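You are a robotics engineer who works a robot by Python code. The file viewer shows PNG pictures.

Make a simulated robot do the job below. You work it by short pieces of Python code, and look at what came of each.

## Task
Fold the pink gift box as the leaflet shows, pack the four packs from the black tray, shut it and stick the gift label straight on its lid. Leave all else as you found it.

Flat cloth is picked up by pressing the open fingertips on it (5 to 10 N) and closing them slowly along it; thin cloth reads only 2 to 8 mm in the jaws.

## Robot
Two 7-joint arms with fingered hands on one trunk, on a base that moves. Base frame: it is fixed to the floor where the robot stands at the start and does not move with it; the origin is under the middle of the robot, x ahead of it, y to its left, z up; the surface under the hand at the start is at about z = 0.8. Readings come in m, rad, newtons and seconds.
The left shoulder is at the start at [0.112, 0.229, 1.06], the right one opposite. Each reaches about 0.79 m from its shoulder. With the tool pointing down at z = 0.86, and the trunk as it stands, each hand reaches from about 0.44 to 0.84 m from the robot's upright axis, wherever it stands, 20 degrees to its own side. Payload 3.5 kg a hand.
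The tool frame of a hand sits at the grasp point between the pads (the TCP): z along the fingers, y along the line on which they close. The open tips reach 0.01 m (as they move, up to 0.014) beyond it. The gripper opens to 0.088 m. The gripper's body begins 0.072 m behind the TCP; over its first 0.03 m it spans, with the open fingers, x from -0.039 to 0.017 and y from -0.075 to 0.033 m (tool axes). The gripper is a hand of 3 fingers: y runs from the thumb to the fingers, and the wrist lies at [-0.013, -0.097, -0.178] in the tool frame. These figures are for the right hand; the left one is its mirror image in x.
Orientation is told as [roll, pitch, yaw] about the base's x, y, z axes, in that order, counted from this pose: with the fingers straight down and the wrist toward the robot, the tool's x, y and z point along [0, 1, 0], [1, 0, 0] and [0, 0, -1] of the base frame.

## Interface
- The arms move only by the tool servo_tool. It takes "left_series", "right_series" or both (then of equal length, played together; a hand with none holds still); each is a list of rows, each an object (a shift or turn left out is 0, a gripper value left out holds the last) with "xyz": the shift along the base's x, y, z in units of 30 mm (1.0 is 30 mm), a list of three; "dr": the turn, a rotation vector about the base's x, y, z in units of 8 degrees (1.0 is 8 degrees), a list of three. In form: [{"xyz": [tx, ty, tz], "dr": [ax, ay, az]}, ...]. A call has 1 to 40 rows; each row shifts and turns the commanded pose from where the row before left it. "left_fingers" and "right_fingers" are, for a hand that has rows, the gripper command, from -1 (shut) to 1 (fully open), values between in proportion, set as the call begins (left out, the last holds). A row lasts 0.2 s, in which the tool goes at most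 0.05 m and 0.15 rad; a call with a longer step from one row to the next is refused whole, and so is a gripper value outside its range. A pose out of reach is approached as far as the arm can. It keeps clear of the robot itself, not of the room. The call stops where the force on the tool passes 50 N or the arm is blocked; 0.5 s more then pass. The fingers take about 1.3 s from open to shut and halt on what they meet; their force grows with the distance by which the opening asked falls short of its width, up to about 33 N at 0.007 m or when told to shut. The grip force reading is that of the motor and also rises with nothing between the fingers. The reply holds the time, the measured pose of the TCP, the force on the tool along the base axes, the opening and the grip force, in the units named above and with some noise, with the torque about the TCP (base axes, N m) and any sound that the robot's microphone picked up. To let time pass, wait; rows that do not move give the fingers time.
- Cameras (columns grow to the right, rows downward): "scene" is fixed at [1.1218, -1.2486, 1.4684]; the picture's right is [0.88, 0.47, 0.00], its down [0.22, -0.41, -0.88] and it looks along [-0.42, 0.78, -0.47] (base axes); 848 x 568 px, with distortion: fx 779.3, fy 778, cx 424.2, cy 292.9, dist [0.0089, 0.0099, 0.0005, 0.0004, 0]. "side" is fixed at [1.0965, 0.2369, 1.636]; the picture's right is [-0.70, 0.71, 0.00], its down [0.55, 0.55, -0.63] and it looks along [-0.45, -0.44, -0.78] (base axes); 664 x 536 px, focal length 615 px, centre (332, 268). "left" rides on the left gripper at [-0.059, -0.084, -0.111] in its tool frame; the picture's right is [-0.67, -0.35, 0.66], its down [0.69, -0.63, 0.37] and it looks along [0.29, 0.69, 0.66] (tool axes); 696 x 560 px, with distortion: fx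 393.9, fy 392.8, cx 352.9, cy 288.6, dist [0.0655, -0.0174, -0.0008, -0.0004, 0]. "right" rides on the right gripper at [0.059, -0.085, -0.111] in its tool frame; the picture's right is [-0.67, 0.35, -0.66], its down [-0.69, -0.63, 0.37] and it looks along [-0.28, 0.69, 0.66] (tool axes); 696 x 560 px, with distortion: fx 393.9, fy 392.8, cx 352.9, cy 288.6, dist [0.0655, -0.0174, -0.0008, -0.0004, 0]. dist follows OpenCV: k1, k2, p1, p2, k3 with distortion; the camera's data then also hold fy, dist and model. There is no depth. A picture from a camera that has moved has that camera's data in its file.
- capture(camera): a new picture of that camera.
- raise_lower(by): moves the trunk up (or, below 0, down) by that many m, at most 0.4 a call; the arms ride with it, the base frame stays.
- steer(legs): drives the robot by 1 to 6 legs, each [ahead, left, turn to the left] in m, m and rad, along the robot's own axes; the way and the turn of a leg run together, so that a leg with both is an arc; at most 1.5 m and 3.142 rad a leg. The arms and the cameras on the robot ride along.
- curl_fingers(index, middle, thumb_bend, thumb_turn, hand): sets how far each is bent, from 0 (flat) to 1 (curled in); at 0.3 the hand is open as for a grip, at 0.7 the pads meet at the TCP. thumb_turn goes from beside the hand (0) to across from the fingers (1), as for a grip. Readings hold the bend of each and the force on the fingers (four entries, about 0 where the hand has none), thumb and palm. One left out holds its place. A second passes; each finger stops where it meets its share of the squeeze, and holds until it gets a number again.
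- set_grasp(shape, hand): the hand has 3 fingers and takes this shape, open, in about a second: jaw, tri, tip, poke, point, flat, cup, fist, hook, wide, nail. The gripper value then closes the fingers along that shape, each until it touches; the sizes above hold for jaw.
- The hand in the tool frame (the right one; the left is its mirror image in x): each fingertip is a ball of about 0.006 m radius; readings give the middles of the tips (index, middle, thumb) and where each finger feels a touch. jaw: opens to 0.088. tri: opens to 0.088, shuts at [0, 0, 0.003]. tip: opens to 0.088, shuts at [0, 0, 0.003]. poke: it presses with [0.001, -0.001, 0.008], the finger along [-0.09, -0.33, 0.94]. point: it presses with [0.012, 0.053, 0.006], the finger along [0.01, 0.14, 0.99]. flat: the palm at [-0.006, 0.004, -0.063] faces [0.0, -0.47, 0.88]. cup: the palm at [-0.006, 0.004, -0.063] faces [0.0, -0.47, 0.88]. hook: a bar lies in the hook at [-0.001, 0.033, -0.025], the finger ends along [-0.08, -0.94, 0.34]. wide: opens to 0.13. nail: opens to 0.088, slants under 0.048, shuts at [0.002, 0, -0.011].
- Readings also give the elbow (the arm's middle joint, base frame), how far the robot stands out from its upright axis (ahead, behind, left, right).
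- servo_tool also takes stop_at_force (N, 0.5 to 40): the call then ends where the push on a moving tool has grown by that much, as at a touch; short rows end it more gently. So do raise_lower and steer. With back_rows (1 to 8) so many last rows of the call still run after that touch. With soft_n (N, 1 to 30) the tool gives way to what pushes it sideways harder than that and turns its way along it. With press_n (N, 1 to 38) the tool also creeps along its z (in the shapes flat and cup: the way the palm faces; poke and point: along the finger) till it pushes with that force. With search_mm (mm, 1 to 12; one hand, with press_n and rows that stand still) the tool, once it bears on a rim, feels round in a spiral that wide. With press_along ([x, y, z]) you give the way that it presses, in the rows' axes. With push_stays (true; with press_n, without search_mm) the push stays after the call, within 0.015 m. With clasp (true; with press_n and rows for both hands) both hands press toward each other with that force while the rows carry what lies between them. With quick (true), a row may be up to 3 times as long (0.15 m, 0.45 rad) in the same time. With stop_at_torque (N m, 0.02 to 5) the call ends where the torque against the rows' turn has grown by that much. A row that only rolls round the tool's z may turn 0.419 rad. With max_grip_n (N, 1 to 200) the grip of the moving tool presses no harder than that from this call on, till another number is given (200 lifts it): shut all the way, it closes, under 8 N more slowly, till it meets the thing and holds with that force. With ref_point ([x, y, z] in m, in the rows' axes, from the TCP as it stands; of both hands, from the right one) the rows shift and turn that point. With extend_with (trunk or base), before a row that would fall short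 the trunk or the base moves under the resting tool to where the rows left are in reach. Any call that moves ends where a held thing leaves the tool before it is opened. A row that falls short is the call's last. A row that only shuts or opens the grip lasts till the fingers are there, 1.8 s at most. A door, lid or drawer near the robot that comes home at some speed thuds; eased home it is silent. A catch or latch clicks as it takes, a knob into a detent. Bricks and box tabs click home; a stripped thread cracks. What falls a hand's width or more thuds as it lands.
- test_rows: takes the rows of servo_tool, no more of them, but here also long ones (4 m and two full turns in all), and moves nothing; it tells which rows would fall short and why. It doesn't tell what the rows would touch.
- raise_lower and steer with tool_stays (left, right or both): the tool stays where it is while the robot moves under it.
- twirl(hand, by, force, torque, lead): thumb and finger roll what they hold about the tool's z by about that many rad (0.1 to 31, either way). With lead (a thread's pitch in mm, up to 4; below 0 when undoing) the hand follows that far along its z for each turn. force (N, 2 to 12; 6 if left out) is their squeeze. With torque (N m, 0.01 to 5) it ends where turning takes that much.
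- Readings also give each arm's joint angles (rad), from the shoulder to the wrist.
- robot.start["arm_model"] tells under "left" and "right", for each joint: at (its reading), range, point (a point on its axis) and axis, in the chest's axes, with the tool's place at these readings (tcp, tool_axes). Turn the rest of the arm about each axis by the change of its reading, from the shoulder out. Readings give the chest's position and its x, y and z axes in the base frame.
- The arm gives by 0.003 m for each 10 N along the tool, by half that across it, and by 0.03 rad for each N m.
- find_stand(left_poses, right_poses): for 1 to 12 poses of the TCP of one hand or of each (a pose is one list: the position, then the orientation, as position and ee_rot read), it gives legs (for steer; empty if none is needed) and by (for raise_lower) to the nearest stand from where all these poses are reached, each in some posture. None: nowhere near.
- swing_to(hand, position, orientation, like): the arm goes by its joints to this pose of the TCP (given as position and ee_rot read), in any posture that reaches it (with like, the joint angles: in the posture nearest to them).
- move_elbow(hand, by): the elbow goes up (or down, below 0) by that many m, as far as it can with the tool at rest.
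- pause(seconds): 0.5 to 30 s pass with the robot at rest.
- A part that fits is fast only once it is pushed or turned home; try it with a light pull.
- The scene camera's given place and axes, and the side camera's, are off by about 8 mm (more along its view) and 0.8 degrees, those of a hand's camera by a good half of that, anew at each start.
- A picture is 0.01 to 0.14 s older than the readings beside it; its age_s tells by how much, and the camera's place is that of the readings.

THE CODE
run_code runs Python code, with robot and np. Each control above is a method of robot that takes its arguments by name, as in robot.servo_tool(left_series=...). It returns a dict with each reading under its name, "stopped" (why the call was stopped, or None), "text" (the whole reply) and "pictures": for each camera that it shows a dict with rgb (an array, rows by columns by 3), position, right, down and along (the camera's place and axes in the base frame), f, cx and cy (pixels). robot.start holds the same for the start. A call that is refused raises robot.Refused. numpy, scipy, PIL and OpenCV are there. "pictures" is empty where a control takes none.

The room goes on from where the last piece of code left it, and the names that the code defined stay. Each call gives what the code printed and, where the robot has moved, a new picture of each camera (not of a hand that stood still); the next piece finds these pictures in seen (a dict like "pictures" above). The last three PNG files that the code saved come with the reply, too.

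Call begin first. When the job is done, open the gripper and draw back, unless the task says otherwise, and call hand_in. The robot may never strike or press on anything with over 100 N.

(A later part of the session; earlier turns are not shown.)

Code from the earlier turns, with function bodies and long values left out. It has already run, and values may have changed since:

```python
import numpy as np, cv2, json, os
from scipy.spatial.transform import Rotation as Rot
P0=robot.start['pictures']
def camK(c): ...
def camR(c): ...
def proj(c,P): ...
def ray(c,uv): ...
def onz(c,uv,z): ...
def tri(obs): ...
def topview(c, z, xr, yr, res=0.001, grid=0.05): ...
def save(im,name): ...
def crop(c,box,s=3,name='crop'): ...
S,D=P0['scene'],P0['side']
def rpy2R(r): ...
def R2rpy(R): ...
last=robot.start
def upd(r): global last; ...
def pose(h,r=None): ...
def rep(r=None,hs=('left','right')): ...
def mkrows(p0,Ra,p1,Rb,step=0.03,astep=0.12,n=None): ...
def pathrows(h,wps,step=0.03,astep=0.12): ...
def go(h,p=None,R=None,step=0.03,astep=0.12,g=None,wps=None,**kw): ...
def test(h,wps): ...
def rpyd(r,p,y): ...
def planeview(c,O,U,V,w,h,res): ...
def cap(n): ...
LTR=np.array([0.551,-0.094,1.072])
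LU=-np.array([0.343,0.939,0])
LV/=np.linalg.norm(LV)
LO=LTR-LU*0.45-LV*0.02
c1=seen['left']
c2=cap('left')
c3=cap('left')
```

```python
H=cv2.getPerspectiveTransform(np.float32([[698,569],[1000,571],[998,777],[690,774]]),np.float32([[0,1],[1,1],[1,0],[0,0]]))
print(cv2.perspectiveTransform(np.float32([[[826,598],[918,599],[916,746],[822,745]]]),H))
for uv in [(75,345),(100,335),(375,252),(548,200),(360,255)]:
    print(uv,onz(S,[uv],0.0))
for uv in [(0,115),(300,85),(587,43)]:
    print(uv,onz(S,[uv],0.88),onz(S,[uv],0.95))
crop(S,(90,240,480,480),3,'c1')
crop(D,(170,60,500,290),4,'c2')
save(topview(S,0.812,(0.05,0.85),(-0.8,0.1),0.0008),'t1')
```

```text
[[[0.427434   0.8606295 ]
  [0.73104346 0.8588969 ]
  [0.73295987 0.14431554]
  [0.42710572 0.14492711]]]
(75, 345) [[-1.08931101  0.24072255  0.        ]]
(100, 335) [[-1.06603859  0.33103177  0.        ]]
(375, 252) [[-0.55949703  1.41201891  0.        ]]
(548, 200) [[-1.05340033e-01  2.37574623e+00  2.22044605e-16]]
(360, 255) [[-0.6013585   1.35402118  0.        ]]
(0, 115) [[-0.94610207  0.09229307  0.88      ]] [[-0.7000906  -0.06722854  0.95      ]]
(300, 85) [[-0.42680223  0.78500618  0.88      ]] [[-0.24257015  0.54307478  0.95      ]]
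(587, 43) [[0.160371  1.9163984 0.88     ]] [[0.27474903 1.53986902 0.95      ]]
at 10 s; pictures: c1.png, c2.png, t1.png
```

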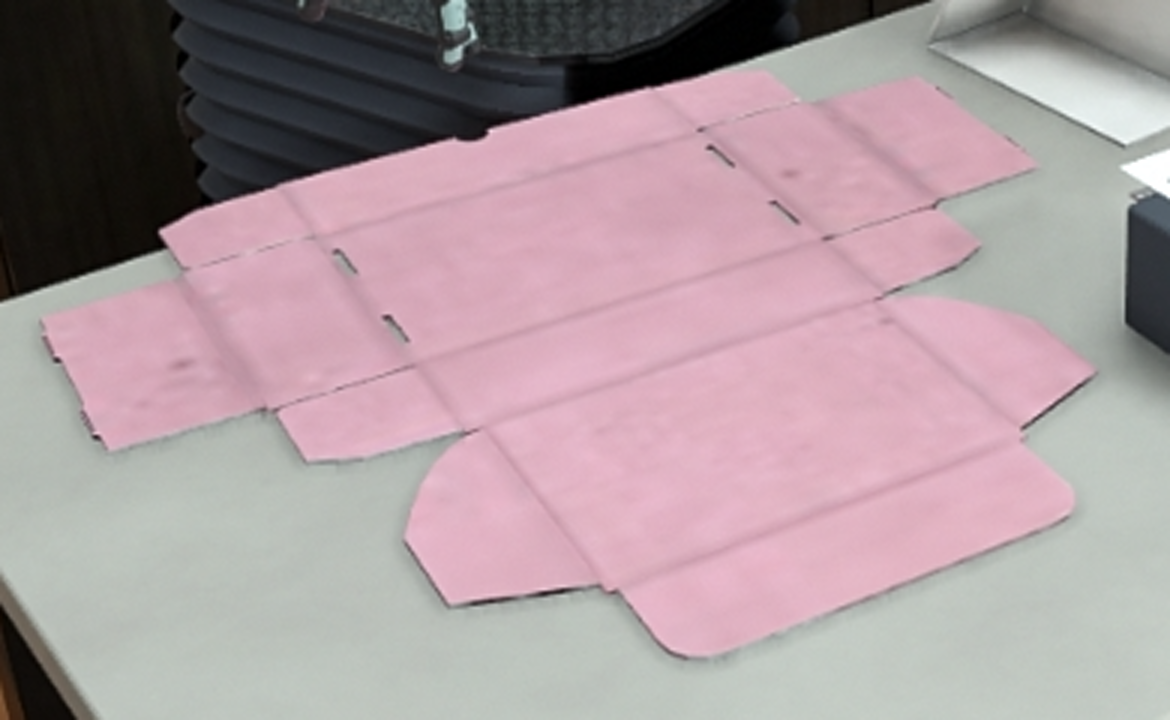

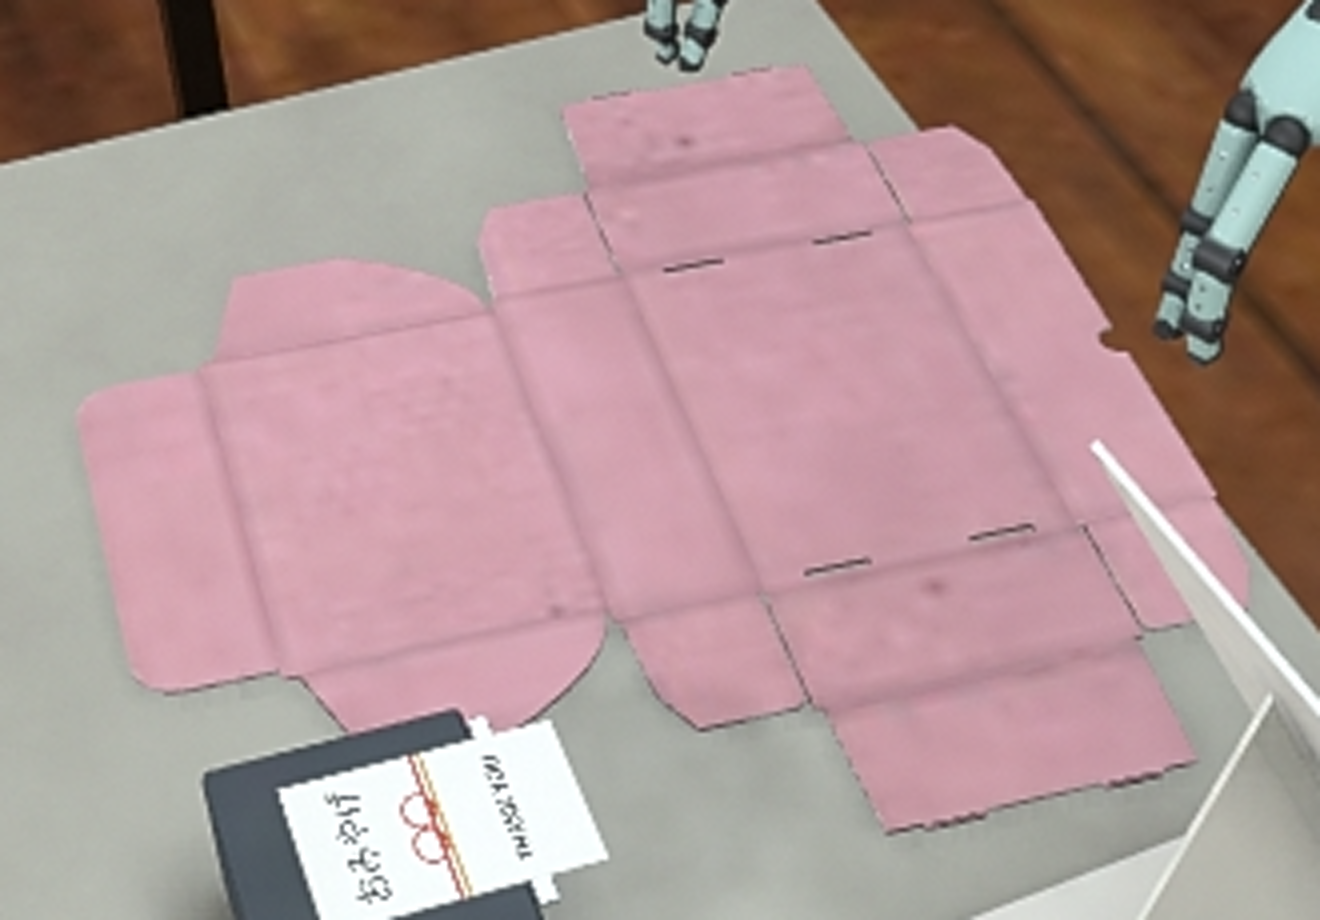

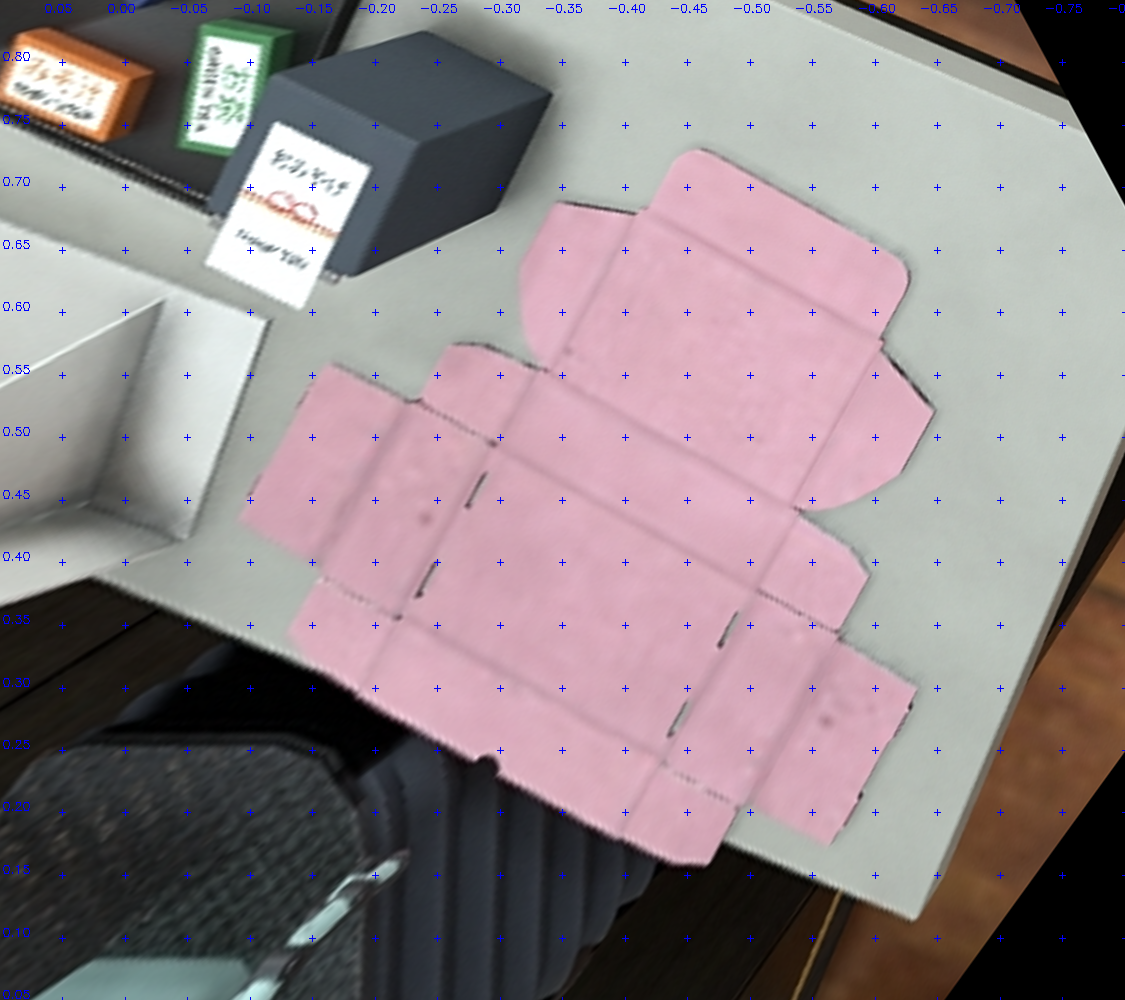

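```python
r=upd(robot.steer(legs=[[-0.127,-0.093,0.0],[0,0,np.radians(-28.5)]])); rep()
print(r['robot x, y, heading'],r['stands out'],r['chest position'],r['chest axes'],r['left_joint angles'],r['right_joint angles'],r['left_elbow'],r['right_elbow'])
```

```text
t 12.6 stopped None
left [0.2659, -0.266, 0.9791] [0.003, -0.031, -0.938] F [0.3, 0.5, -0.8] w 0.0806 g 0.0 ff [0.0, 0.0, 0.1, 0.1, 0.0, 0.0]
right [-0.0589, -0.6452, 0.968] [0.002, 0.001, -0.499] F [0.5, -0.7, 0.0] w 0.0877 g 0.0 ff [0.0, 0.0, 0.1, 0.0, 0.1, 0.1]
[-0.1312, -0.0921, -0.499] [0.467, 0.259, 0.439, 0.577] [-0.0796, -0.1219, 1.0392] [[0.8418, -0.4589, -0.2841], [0.4791, 0.8777, 0.0017], [0.2485, -0.1376, 0.9588]] [2.325, 1.122, -1.517, 2.351, -2.154, 1.368, -2.101] [-1.014, 1.227, 1.578, 2.316, 2.117, -1.381, 0.67] [0.3412, 0.0785, 1.2078] [-0.4148, -0.5143, 1.0777]
at 13 s; pictures: scene, right, left, side
```

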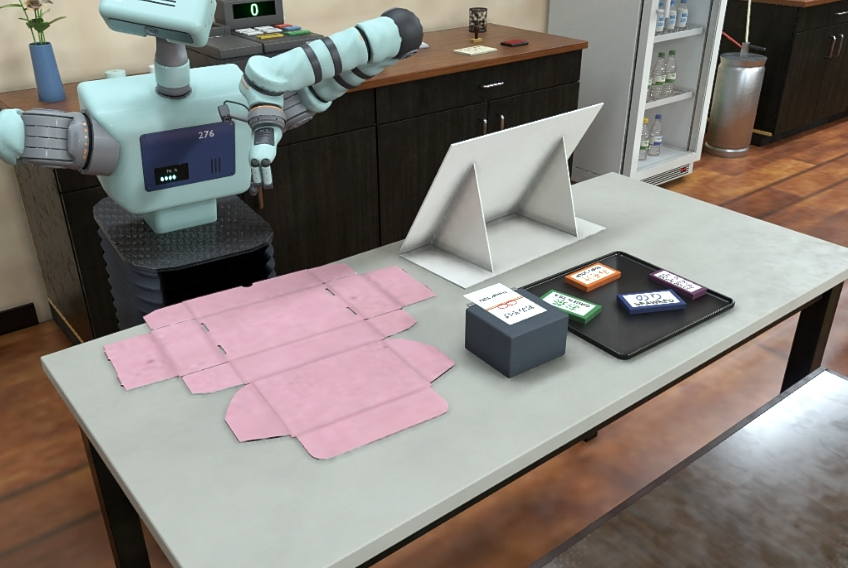

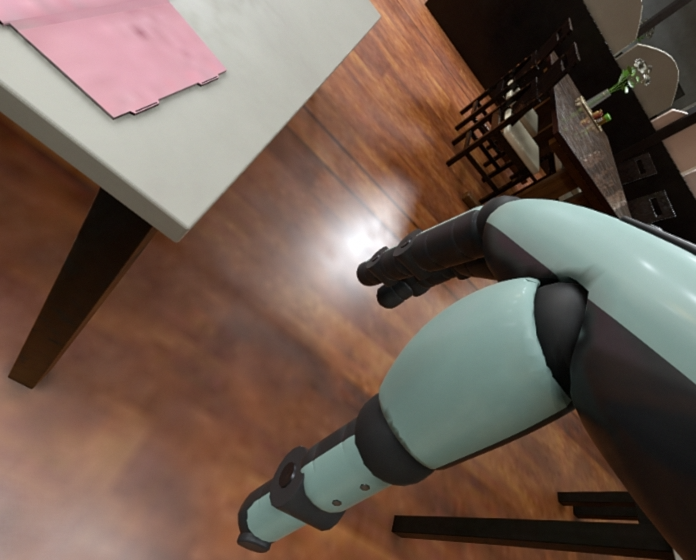

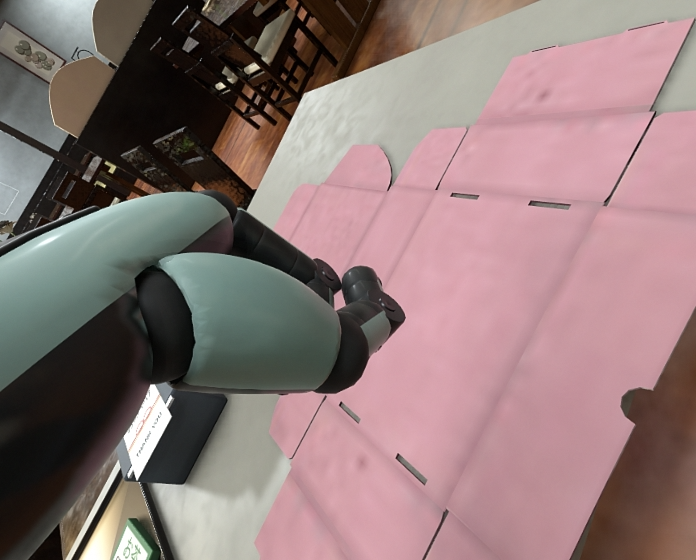

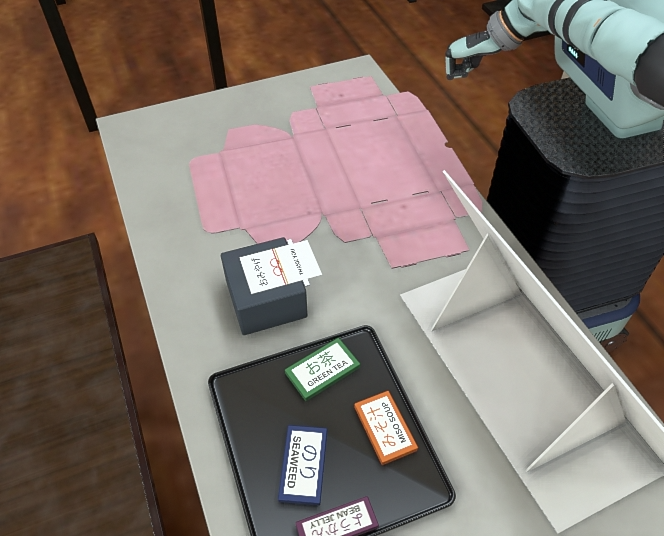

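```python
WO=np.array([0.365,-0.36,0]); WR=Rot.from_euler('z',-28.5,degrees=True).as_matrix()
def b2w(p): return (np.array(p,float)-WO)@WR
def w2b(p): return np.array(p,float)@WR.T+WO
def pose(h,r=None):
    r=r or last
    return b2w(r[h+'_position']), WR.T@rpy2R(r[h+'_ee_rot'])
def mkrows(p0,Ra,p1,Rb,step=0.03,astep=0.12,n=None):
    dp=WR@(np.array(p1,float)-p0); rv=WR@Rot.from_matrix(Rb@Ra.T).as_rotvec()
    if n is None: n=max(1,int(np.ceil(max(np.linalg.norm(dp)/step,np.linalg.norm(rv)/astep))))
    return [{'xyz':(dp/n/0.03).tolist(),'dr':(rv/n/np.radians(8)).tolist()} for _ in range(n)]
CORR={}
def wc(c,name=None):
    d=dict(c); d['position']=b2w(c['position'])
    R=camR(c)@WR
    if name in CORR:
        x=CORR[name]; d['position']=d['position']+R.T@x[:3]; R=Rot.from_rotvec(x[3:6]).as_matrix()@R
    d['right'],d['down'],d['along']=R; d['name']=name; d['raw']=c
    return d
def cap(n): return wc(robot.capture(camera=n)['pictures'][n],n)
def sn(n): return wc(seen[n],n)
def tips(h,r=None):
    r=r or last; p,R=pose(h,r); return p+np.array(r[h+'_fingertips'])@R.T
np.set_printoptions(precision=4,suppress=True,linewidth=160)
def rep(r=None,hs=('left','right')):
    r=r or last
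    print('t',r['time'],'stopped',r['stopped'])
    for h in hs:
        p,R=pose(h,r)
        print(h,p,np.degrees(R2rpy(R)).round(1),'F',(np.array(r[h+'_wrist_force'])@WR).round(1),'w',r[h+'_gripper_width'],'g',r[h+'_gripper_force'],'ff',r[h+'_finger forces'],'elb',b2w(r[h+'_elbow']).round(2))
    for l in r['text'].split('\n'):
        k=l.split(':')[0]
        if k not in robot.start and l.strip(): print('  >',l)
def go2(L=None,Rr=None,step=0.03,astep=0.12,gl=None,gr=None,**kw):
    # L, Rr: equal-length lists of waypoints (p,R)
    pl,Rl=pose('left');pr,R_=pose('right'); rl=[];rr=[]
    for a,b in zip(L,Rr):
        p1=pl if a[0] is None else np.array(a[0],float); R1=Rl if a[1] is None else a[1]
        p2=pr if b[0] is None else np.array(b[0],float); R2=R_ if b[1] is None else b[1]
        n=max(len(mkrows(pl,Rl,p1,R1,step,astep)),len(mkrows(pr,R_,p2,R2,step,astep)))
        rl+=mkrows(pl,Rl,p1,R1,n=n); rr+=mkrows(pr,R_,p2,R2,n=n); pl,Rl,pr,R_=p1,R1,p2,R2
    for i in range(0,len(rl),40):
        a=dict(left_series=rl[i:i+40],right_series=rr[i:i+40])
        if gl is not None:a['left_fingers']=gl
        if gr is not None:a['right_fingers']=gr
        r=upd(robot.servo_tool(**a,**kw))
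        if r['stopped']: break
    return r
rep()
print('leaflet',b2w(LTR),b2w([0.43,-0.05,0.812]),b2w([0.59,-0.11,0.812]),'robot',b2w([-0.1312,-0.0921,0]))
upd(robot.set_grasp(shape='fist',hand='right'))
go2([((-0.02,0.16,1.0),rpyd(0,10,0))],[((-0.02,-0.16,1.0),rpyd(0,10,0))]); rep()
print(last['left_joint angles'],last['right_joint angles'])
```

```text
t 12.6 stopped None
left [-0.1319  0.0353  0.9791] [  0.2  -1.8 -25.2] F [ 0.   0.6 -0.8] w 0.0806 g 0.0 ff [0.0, 0.0, 0.1, 0.1, 0.0, 0.0] elb [-0.23  0.37  1.21]
right [-0.2364 -0.4529  0.968 ] [ 0.1  0.1 -0.1] F [ 0.8 -0.4  0. ] w 0.0877 g 0.0 ff [0.0, 0.0, 0.1, 0.0, 0.1, 0.1] elb [-0.61 -0.51  1.08]
leaflet [0.0365 0.3225 1.072 ] [-0.0908  0.3034  0.812 ] [0.0784 0.3271 0.812 ] robot [-0.5639 -0.0013  0.    ]
t 19.1 stopped None
left [-0.0196  0.1619  0.9992] [0.2 9.9 0.1] F [0.4 0.5 0. ] w 0.0806 g 0.0 ff [0.0, 0.0, 0.0, 0.0, 0.0, 0.0] elb [-0.25  0.41  1.2 ]
right [-0.0211 -0.1589  1.003 ] [-0.2 10.1 -0.1] F [ 0.8 -0.5  0.7] w 0.0001 g 0.1 ff [0.0, 0.0, 0.1, 0.0, 0.1, 0.0] elb [-0.2  -0.41  1.08]
  > left joints allow a turn about the tool's z of: [0.349, -2.269]
  > right joints allow a turn about the tool's z of: [1.396, -1.745]
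[2.32, 1.262, -1.655, 1.909, -1.958, 1.546, -2.457] [1.702, 1.086, -0.792, 1.89, 2.155, -2.244, 1.909]
at 19 s; pictures: scene, right, left, side
```

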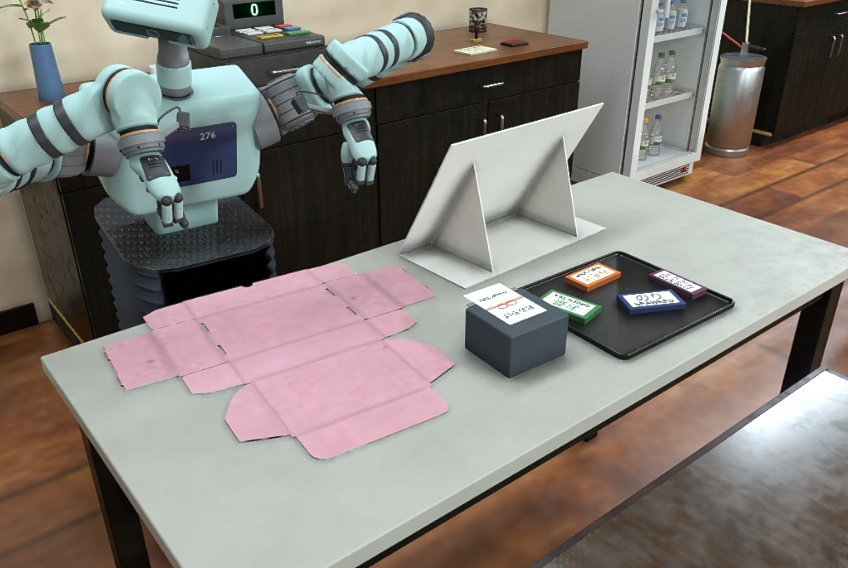

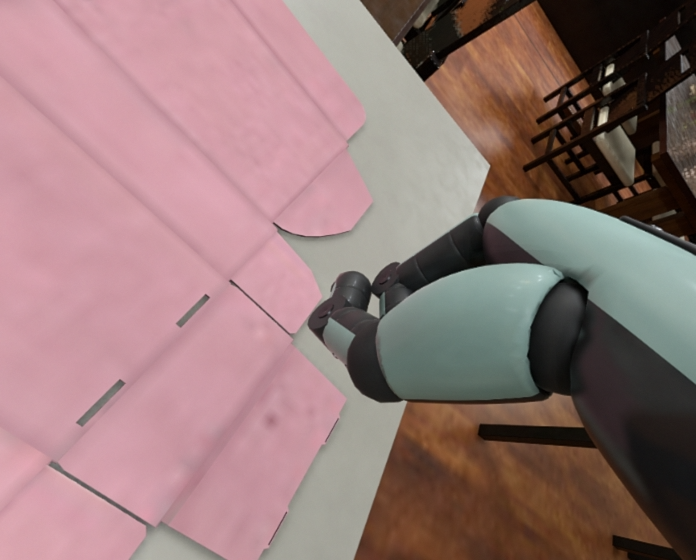

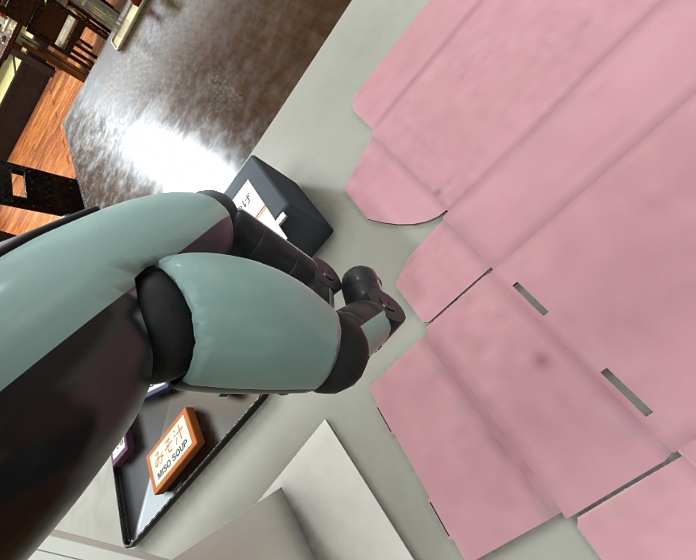

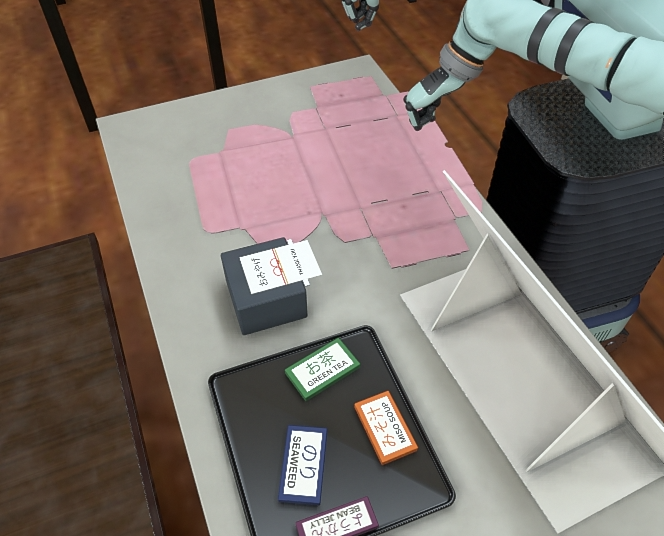

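```python
views=[sn('left'),sn('right')]
for (p,rr) in [((-0.02,0.10,1.06),(0,10,-40)),((0.08,0.13,0.98),(0,10,-60)),((0.06,0.10,1.02),(0,15,15))]:
    pl=p; prr=(p[0],-p[1]-0.06,p[2])
    go2([(pl,rpyd(*rr))],[(prr,rpyd(-rr[0],rr[1],-rr[2]))]); rep()
    upd(robot.pause(seconds=0.5))
    views+= [cap('left'),cap('right')]
save(np.vstack([np.hstack([views[2]['rgb'],views[3]['rgb']]),np.hstack([views[4]['rgb'],views[5]['rgb']])]),'v')
```

```text
t 21.3 stopped None
left [-0.0197  0.1146  1.046 ] [  0.1  10.1 -30. ] F [-0.1 -0.  -0.6] w 0.0806 g 0.0 ff [0.0, 0.0, 0.1, 0.0, 0.1, 0.1] elb [-0.25  0.39  1.22]
right [-0.022  -0.1596  1.0489] [ 0.2 10.1 33.1] F [ 0.3 -0.1  0.3] w 0.0001 g 0.0 ff [0.0, 0.1, 0.0, 0.0, 0.0, 0.0] elb [-0.19 -0.4   1.07]
  > left hand out of reach, approached as far as the arm can: row 5 (row 5: joint 7 at its end (1 is at the shoulder); short by 0.007 m and 0.052 rad)
  > left joints allow a turn about the tool's z of: [0.0, -2.443]
  > right joints allow a turn about the tool's z of: [1.745, -0.873]
t 22.6 stopped None
left [-0.0194  0.1169  1.0462] [ -0.4   9.7 -30.1] F [-0.2 -0.8 -0.2] w 0.0806 g 0.1 ff [0.0, 0.1, 0.0, 0.0, 0.0, 0.1] elb [-0.25  0.39  1.22]
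right [-0.0016 -0.1685  1.0355] [ 0.3 10.  38.8] F [ 0.3 -0.8 -0.5] w 0.0001 g 0.1 ff [0.0, 0.0, 0.0, 0.1, 0.0, 0.0] elb [-0.19 -0.39  1.05]
  > left hand out of reach, approached as far as the arm can: row 1 (row 1: joint 7 at its end (1 is at the shoulder); short by 0.023 m and 0.105 rad)
  > left joints allow a turn about the tool's z of: [0.0, -2.443]
  > right joints allow a turn about the tool's z of: [2.094, -0.873]
t 25.2 stopped None
left [0.0601 0.1002 1.0221] [ 0.2 14.8 14.9] F [-0.1 -0.3  0.2] w 0.0806 g 0.2 ff [0.0, 0.0, 0.0, 0.1, 0.1, 0.0] elb [-0.2   0.3   1.22]
right [ 0.0595 -0.1585  1.022 ] [ -0.3  15.  -15.2] F [-0.7  0.7  0.5] w 0.0001 g 0.1 ff [0.0, 0.0, 0.0, 0.0, 0.0, 0.0] elb [-0.17 -0.35  1.1 ]
  > left joints allow a turn about the tool's z of: [0.524, -1.047]
  > right joints allow a turn about the tool's z of: [1.047, -1.92]
at 26 s; pictures: scene, right, left, side, v.png
```

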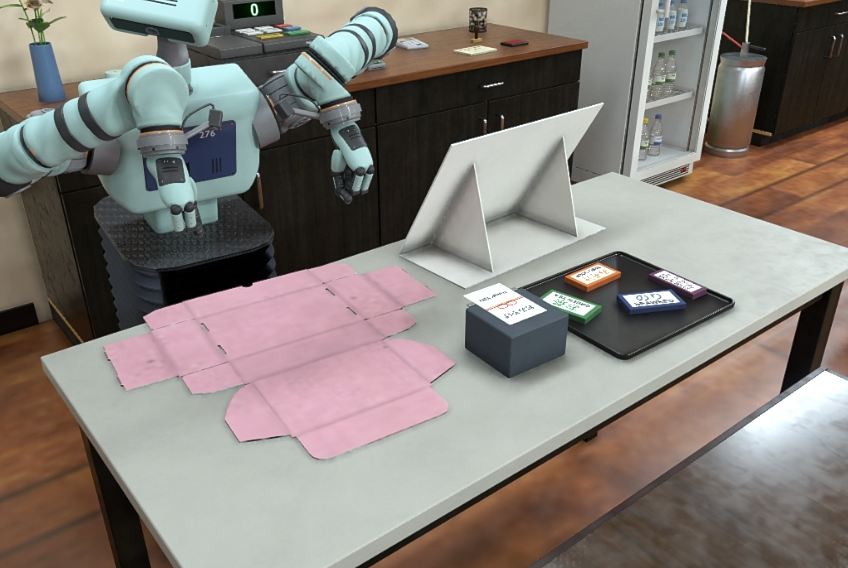

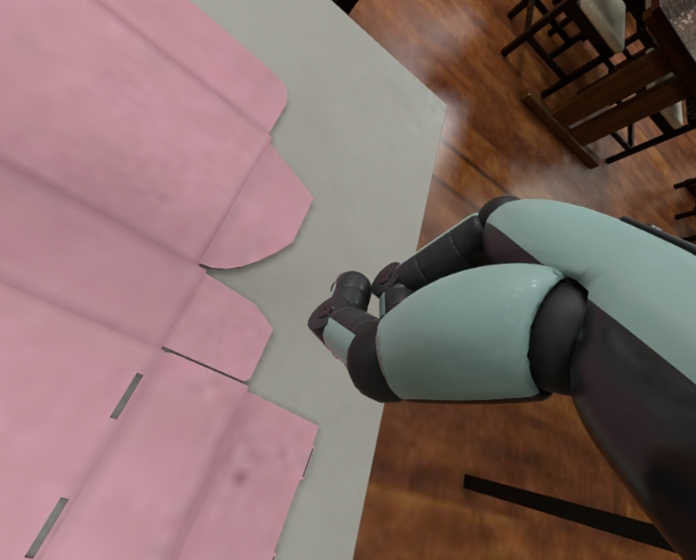

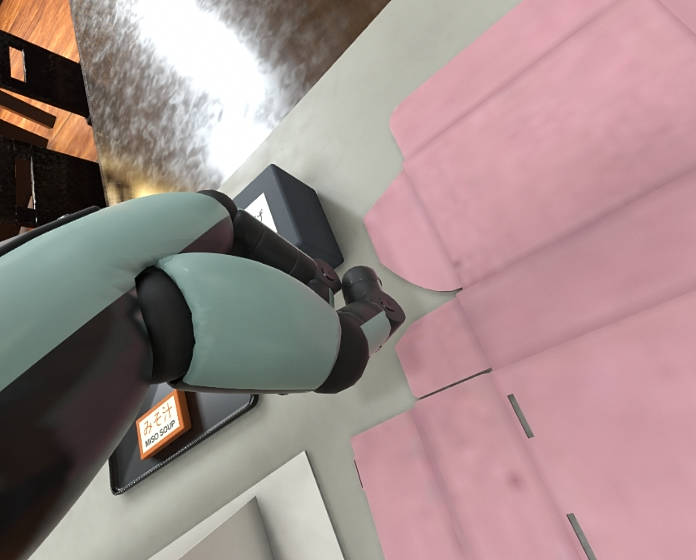

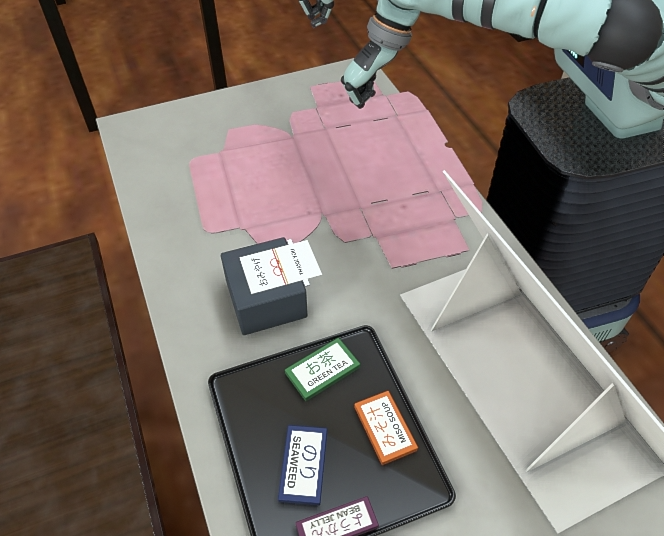

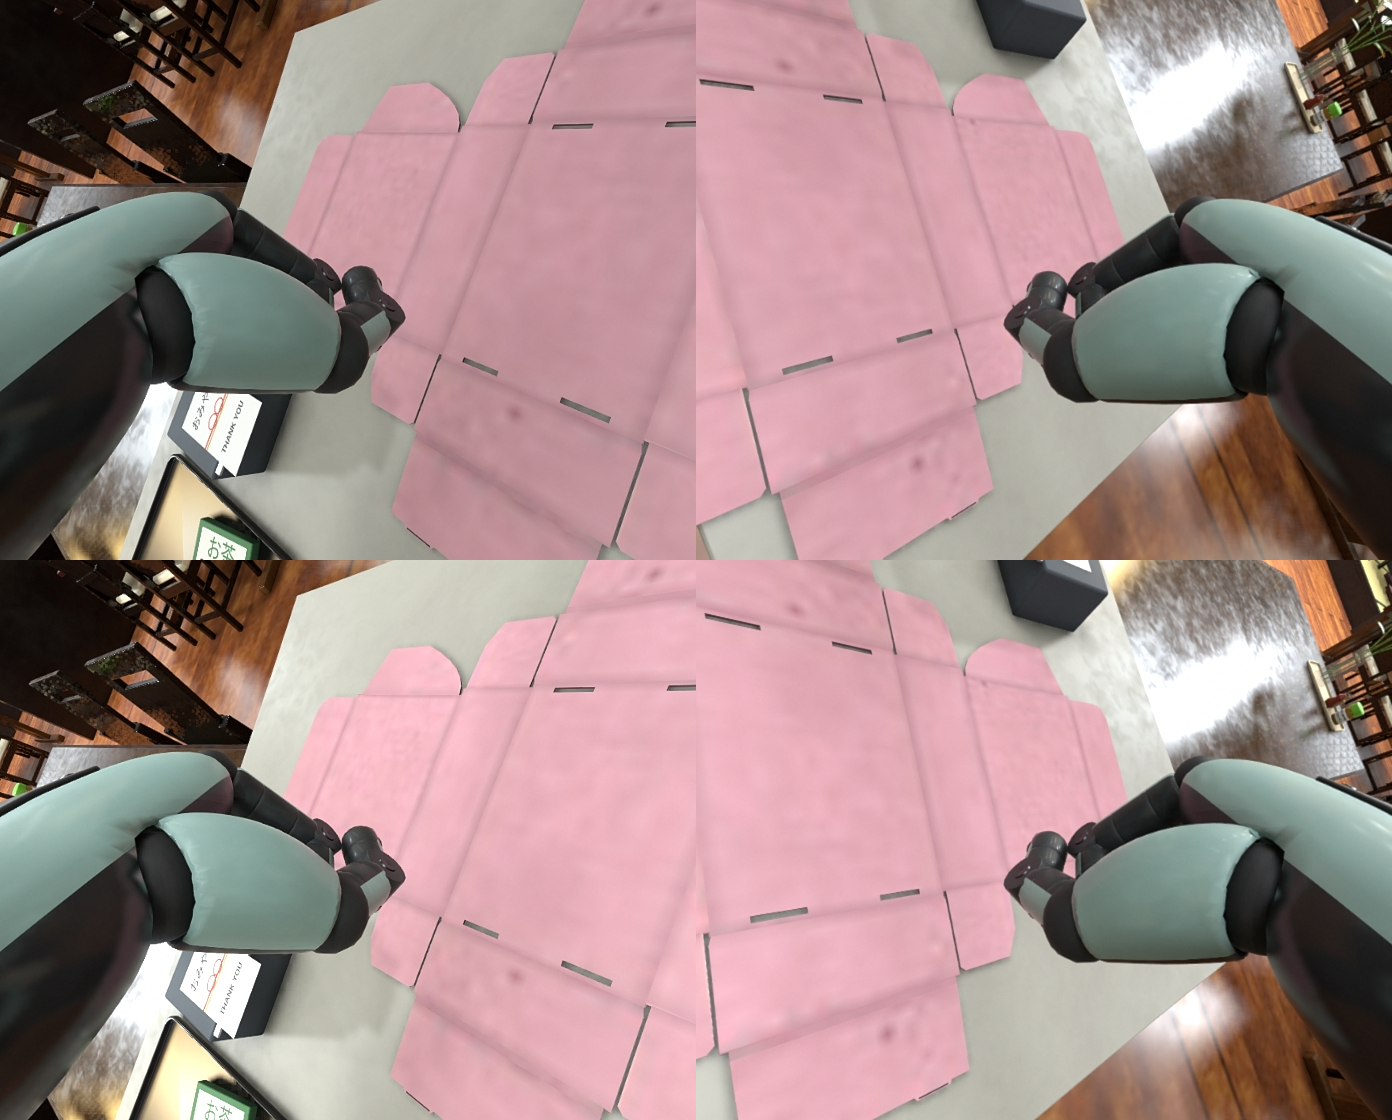

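```python
allv=views+[wc(P0['right'],'right'),wc(P0['scene'],'scene'),wc(P0['side'],'side')]
save(topview(views[2],0.812,(-0.18,0.42),(-0.32,0.32),0.0006),'t1')
save(topview(views[3],0.812,(-0.18,0.42),(-0.32,0.32),0.0006),'t2')
save(topview(allv[-1],0.812,(-0.18,0.42),(-0.32,0.32),0.0006),'t3')
```

```text
at 26 s; pictures: t1.png, t2.png, t3.png
```

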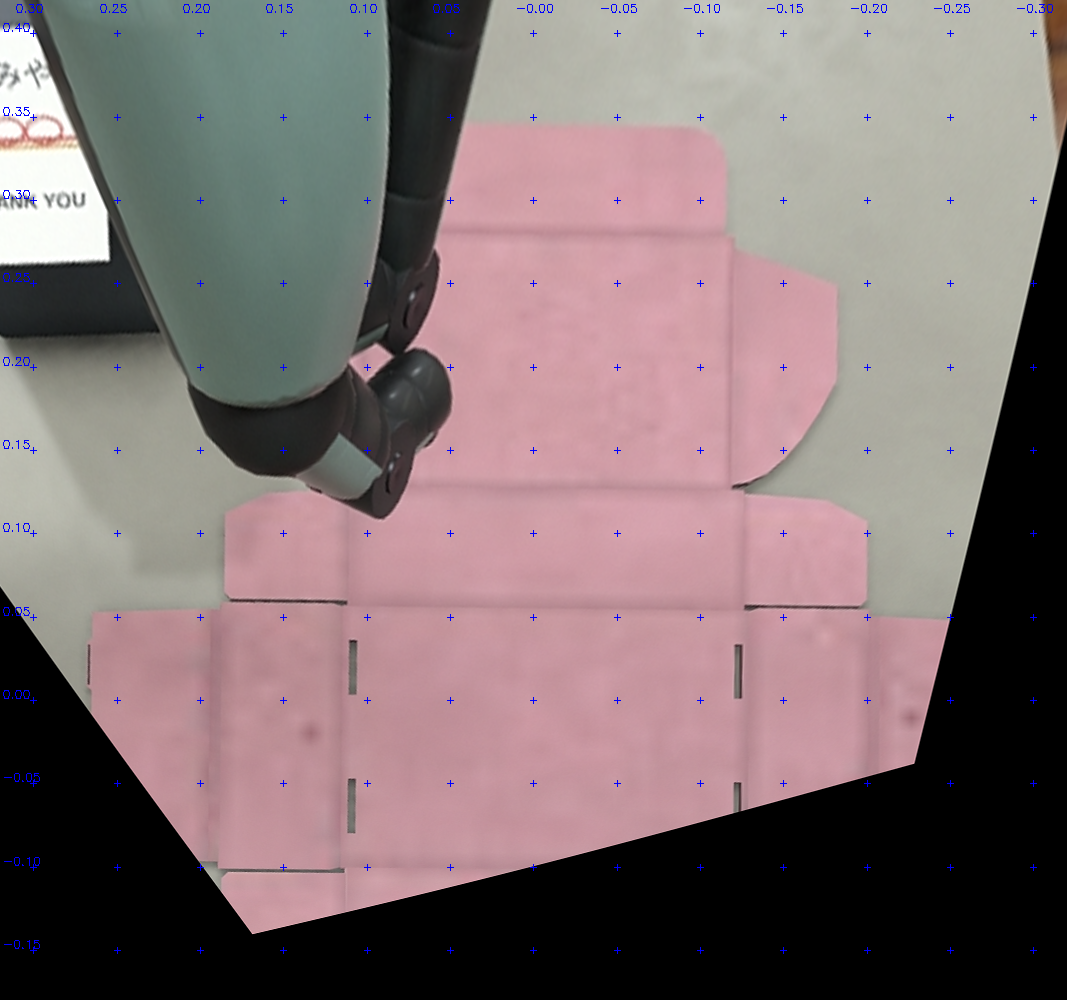

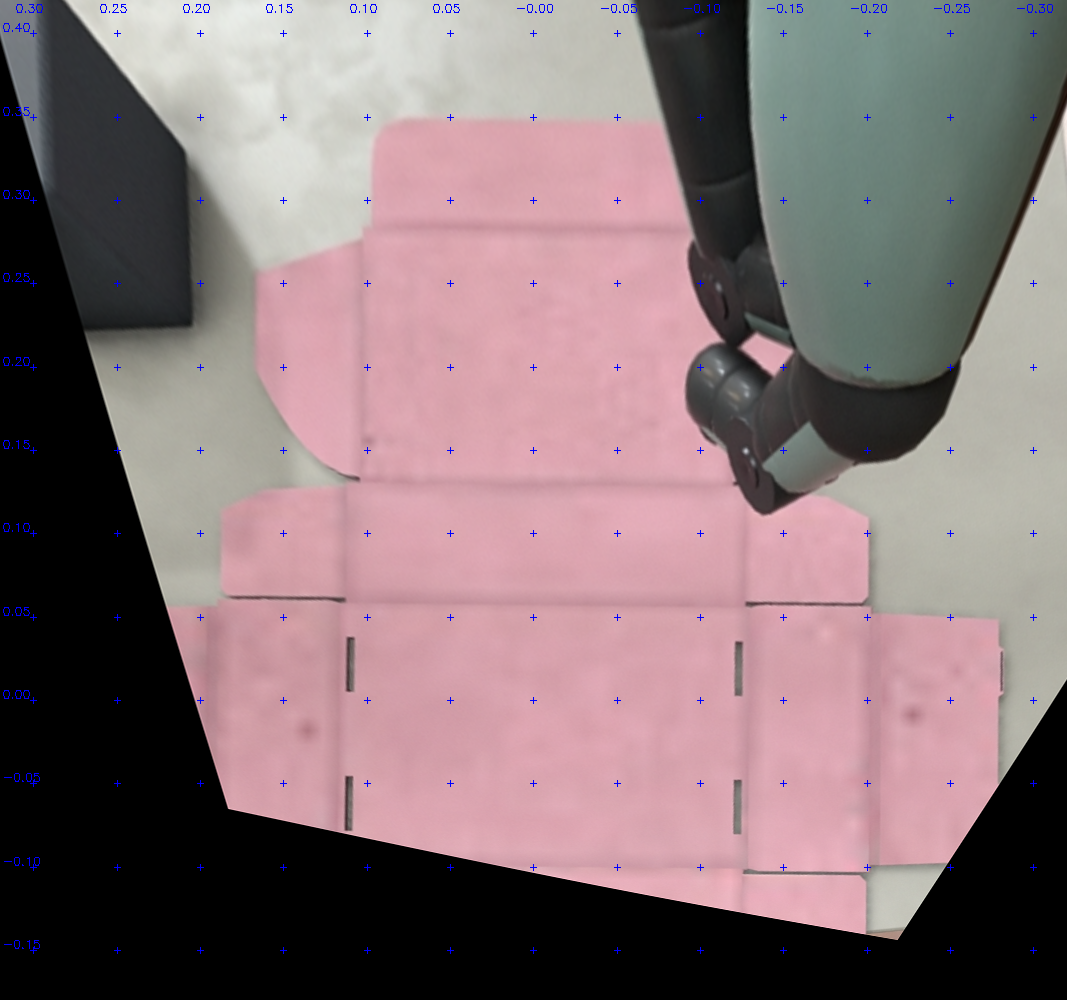

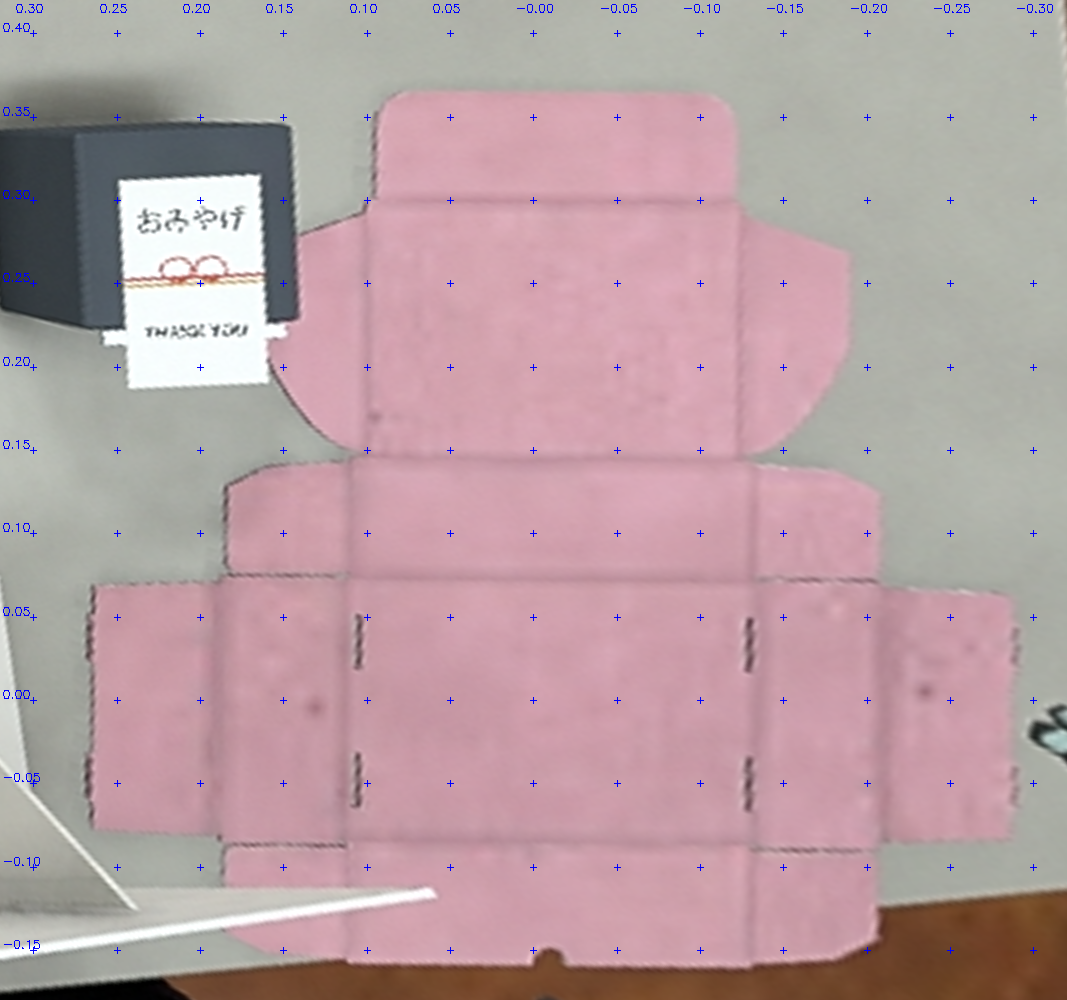

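```python
from scipy.optimize import least_squares
from scipy import ndimage as ndi
def pinkness(im):
    im=im.astype(float); return (im[...,0]-im[...,1])/(im.sum(-1)/3+20)
slots0=np.array([[0.020,0.109],[-0.063,0.110],[0.018,-0.123],[-0.065,-0.122]])
def findslot(c,xy,z=0.812,w=0.035):
    res=0.0005
    xr=(xy[0]-w,xy[0]+w);yr=(xy[1]-0.016,xy[1]+0.016)
    im=topview(c,z,xr,yr,res,0)
    if (im.sum(-1)==0).mean()>0.25: return None
    g=im[...,0].astype(float); m=(g<np.median(g)*0.82)&(im.sum(-1)>0)
    lab,n=ndi.label(ndi.binary_closing(m,iterations=2))
    best=None
    for i in range(1,n+1):
        rr,cc=np.where(lab==i); L=(rr.max()-rr.min())*res; Wd=(cc.max()-cc.min())*res
        if 0.028<L<0.038 and Wd<0.009:
            best=np.array([xr[1]-(rr.max()+rr.min())/2*res,yr[1]-cc.mean()*res,z])
    return best
obs=[]
for i,c in enumerate(allv):
    off={'side':(0.014,-0.005),'scene':(0.012,0.004)}.get(c['name'],(0,0))
    out=[]
    for j,s in enumerate(slots0):
        b=findslot(c,s+off)
        out.append(None if b is None else b[:2].round(4).tolist())
        if b is not None: obs.append((i,j,proj(c,b)[0]))
    print(i,c['name'],out)
save(topview(allv[-2],0.812,(-0.18,0.42),(-0.32,0.32),0.0006),'t3')
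```

```text
0 left [[0.0238, 0.1033], [-0.0588, 0.1043], None, None]
1 right [None, None, [0.0208, -0.1177], [-0.0622, -0.1172]]
2 left [[0.02, 0.1086], [-0.0632, 0.1093], [0.0173, -0.1228], None]
3 right [[0.0215, 0.1102], [-0.063, 0.1111], [0.019, -0.1229], [-0.0638, -0.1223]]
4 left [[0.0215, 0.1085], [-0.0618, 0.1093], [0.019, -0.1233], None]
5 right [[0.022, 0.1087], [-0.0615, 0.1096], [0.0198, -0.1243], [-0.0632, -0.1238]]
6 left [[0.0273, 0.1023], None, None, None]
7 right [None, None, [0.0253, -0.1171], None]
8 right [[0.021, 0.1097], None, [0.019, -0.1218], None]
9 scene [[0.0438, 0.1145], [-0.038, 0.1153], [0.0418, -0.1165], [-0.0402, -0.1155]]
10 side [[0.035, 0.105], [-0.0478, 0.1056], [0.0332, -0.1296], [-0.0505, -0.1291]]
at 26 s; pictures: t3.png
```

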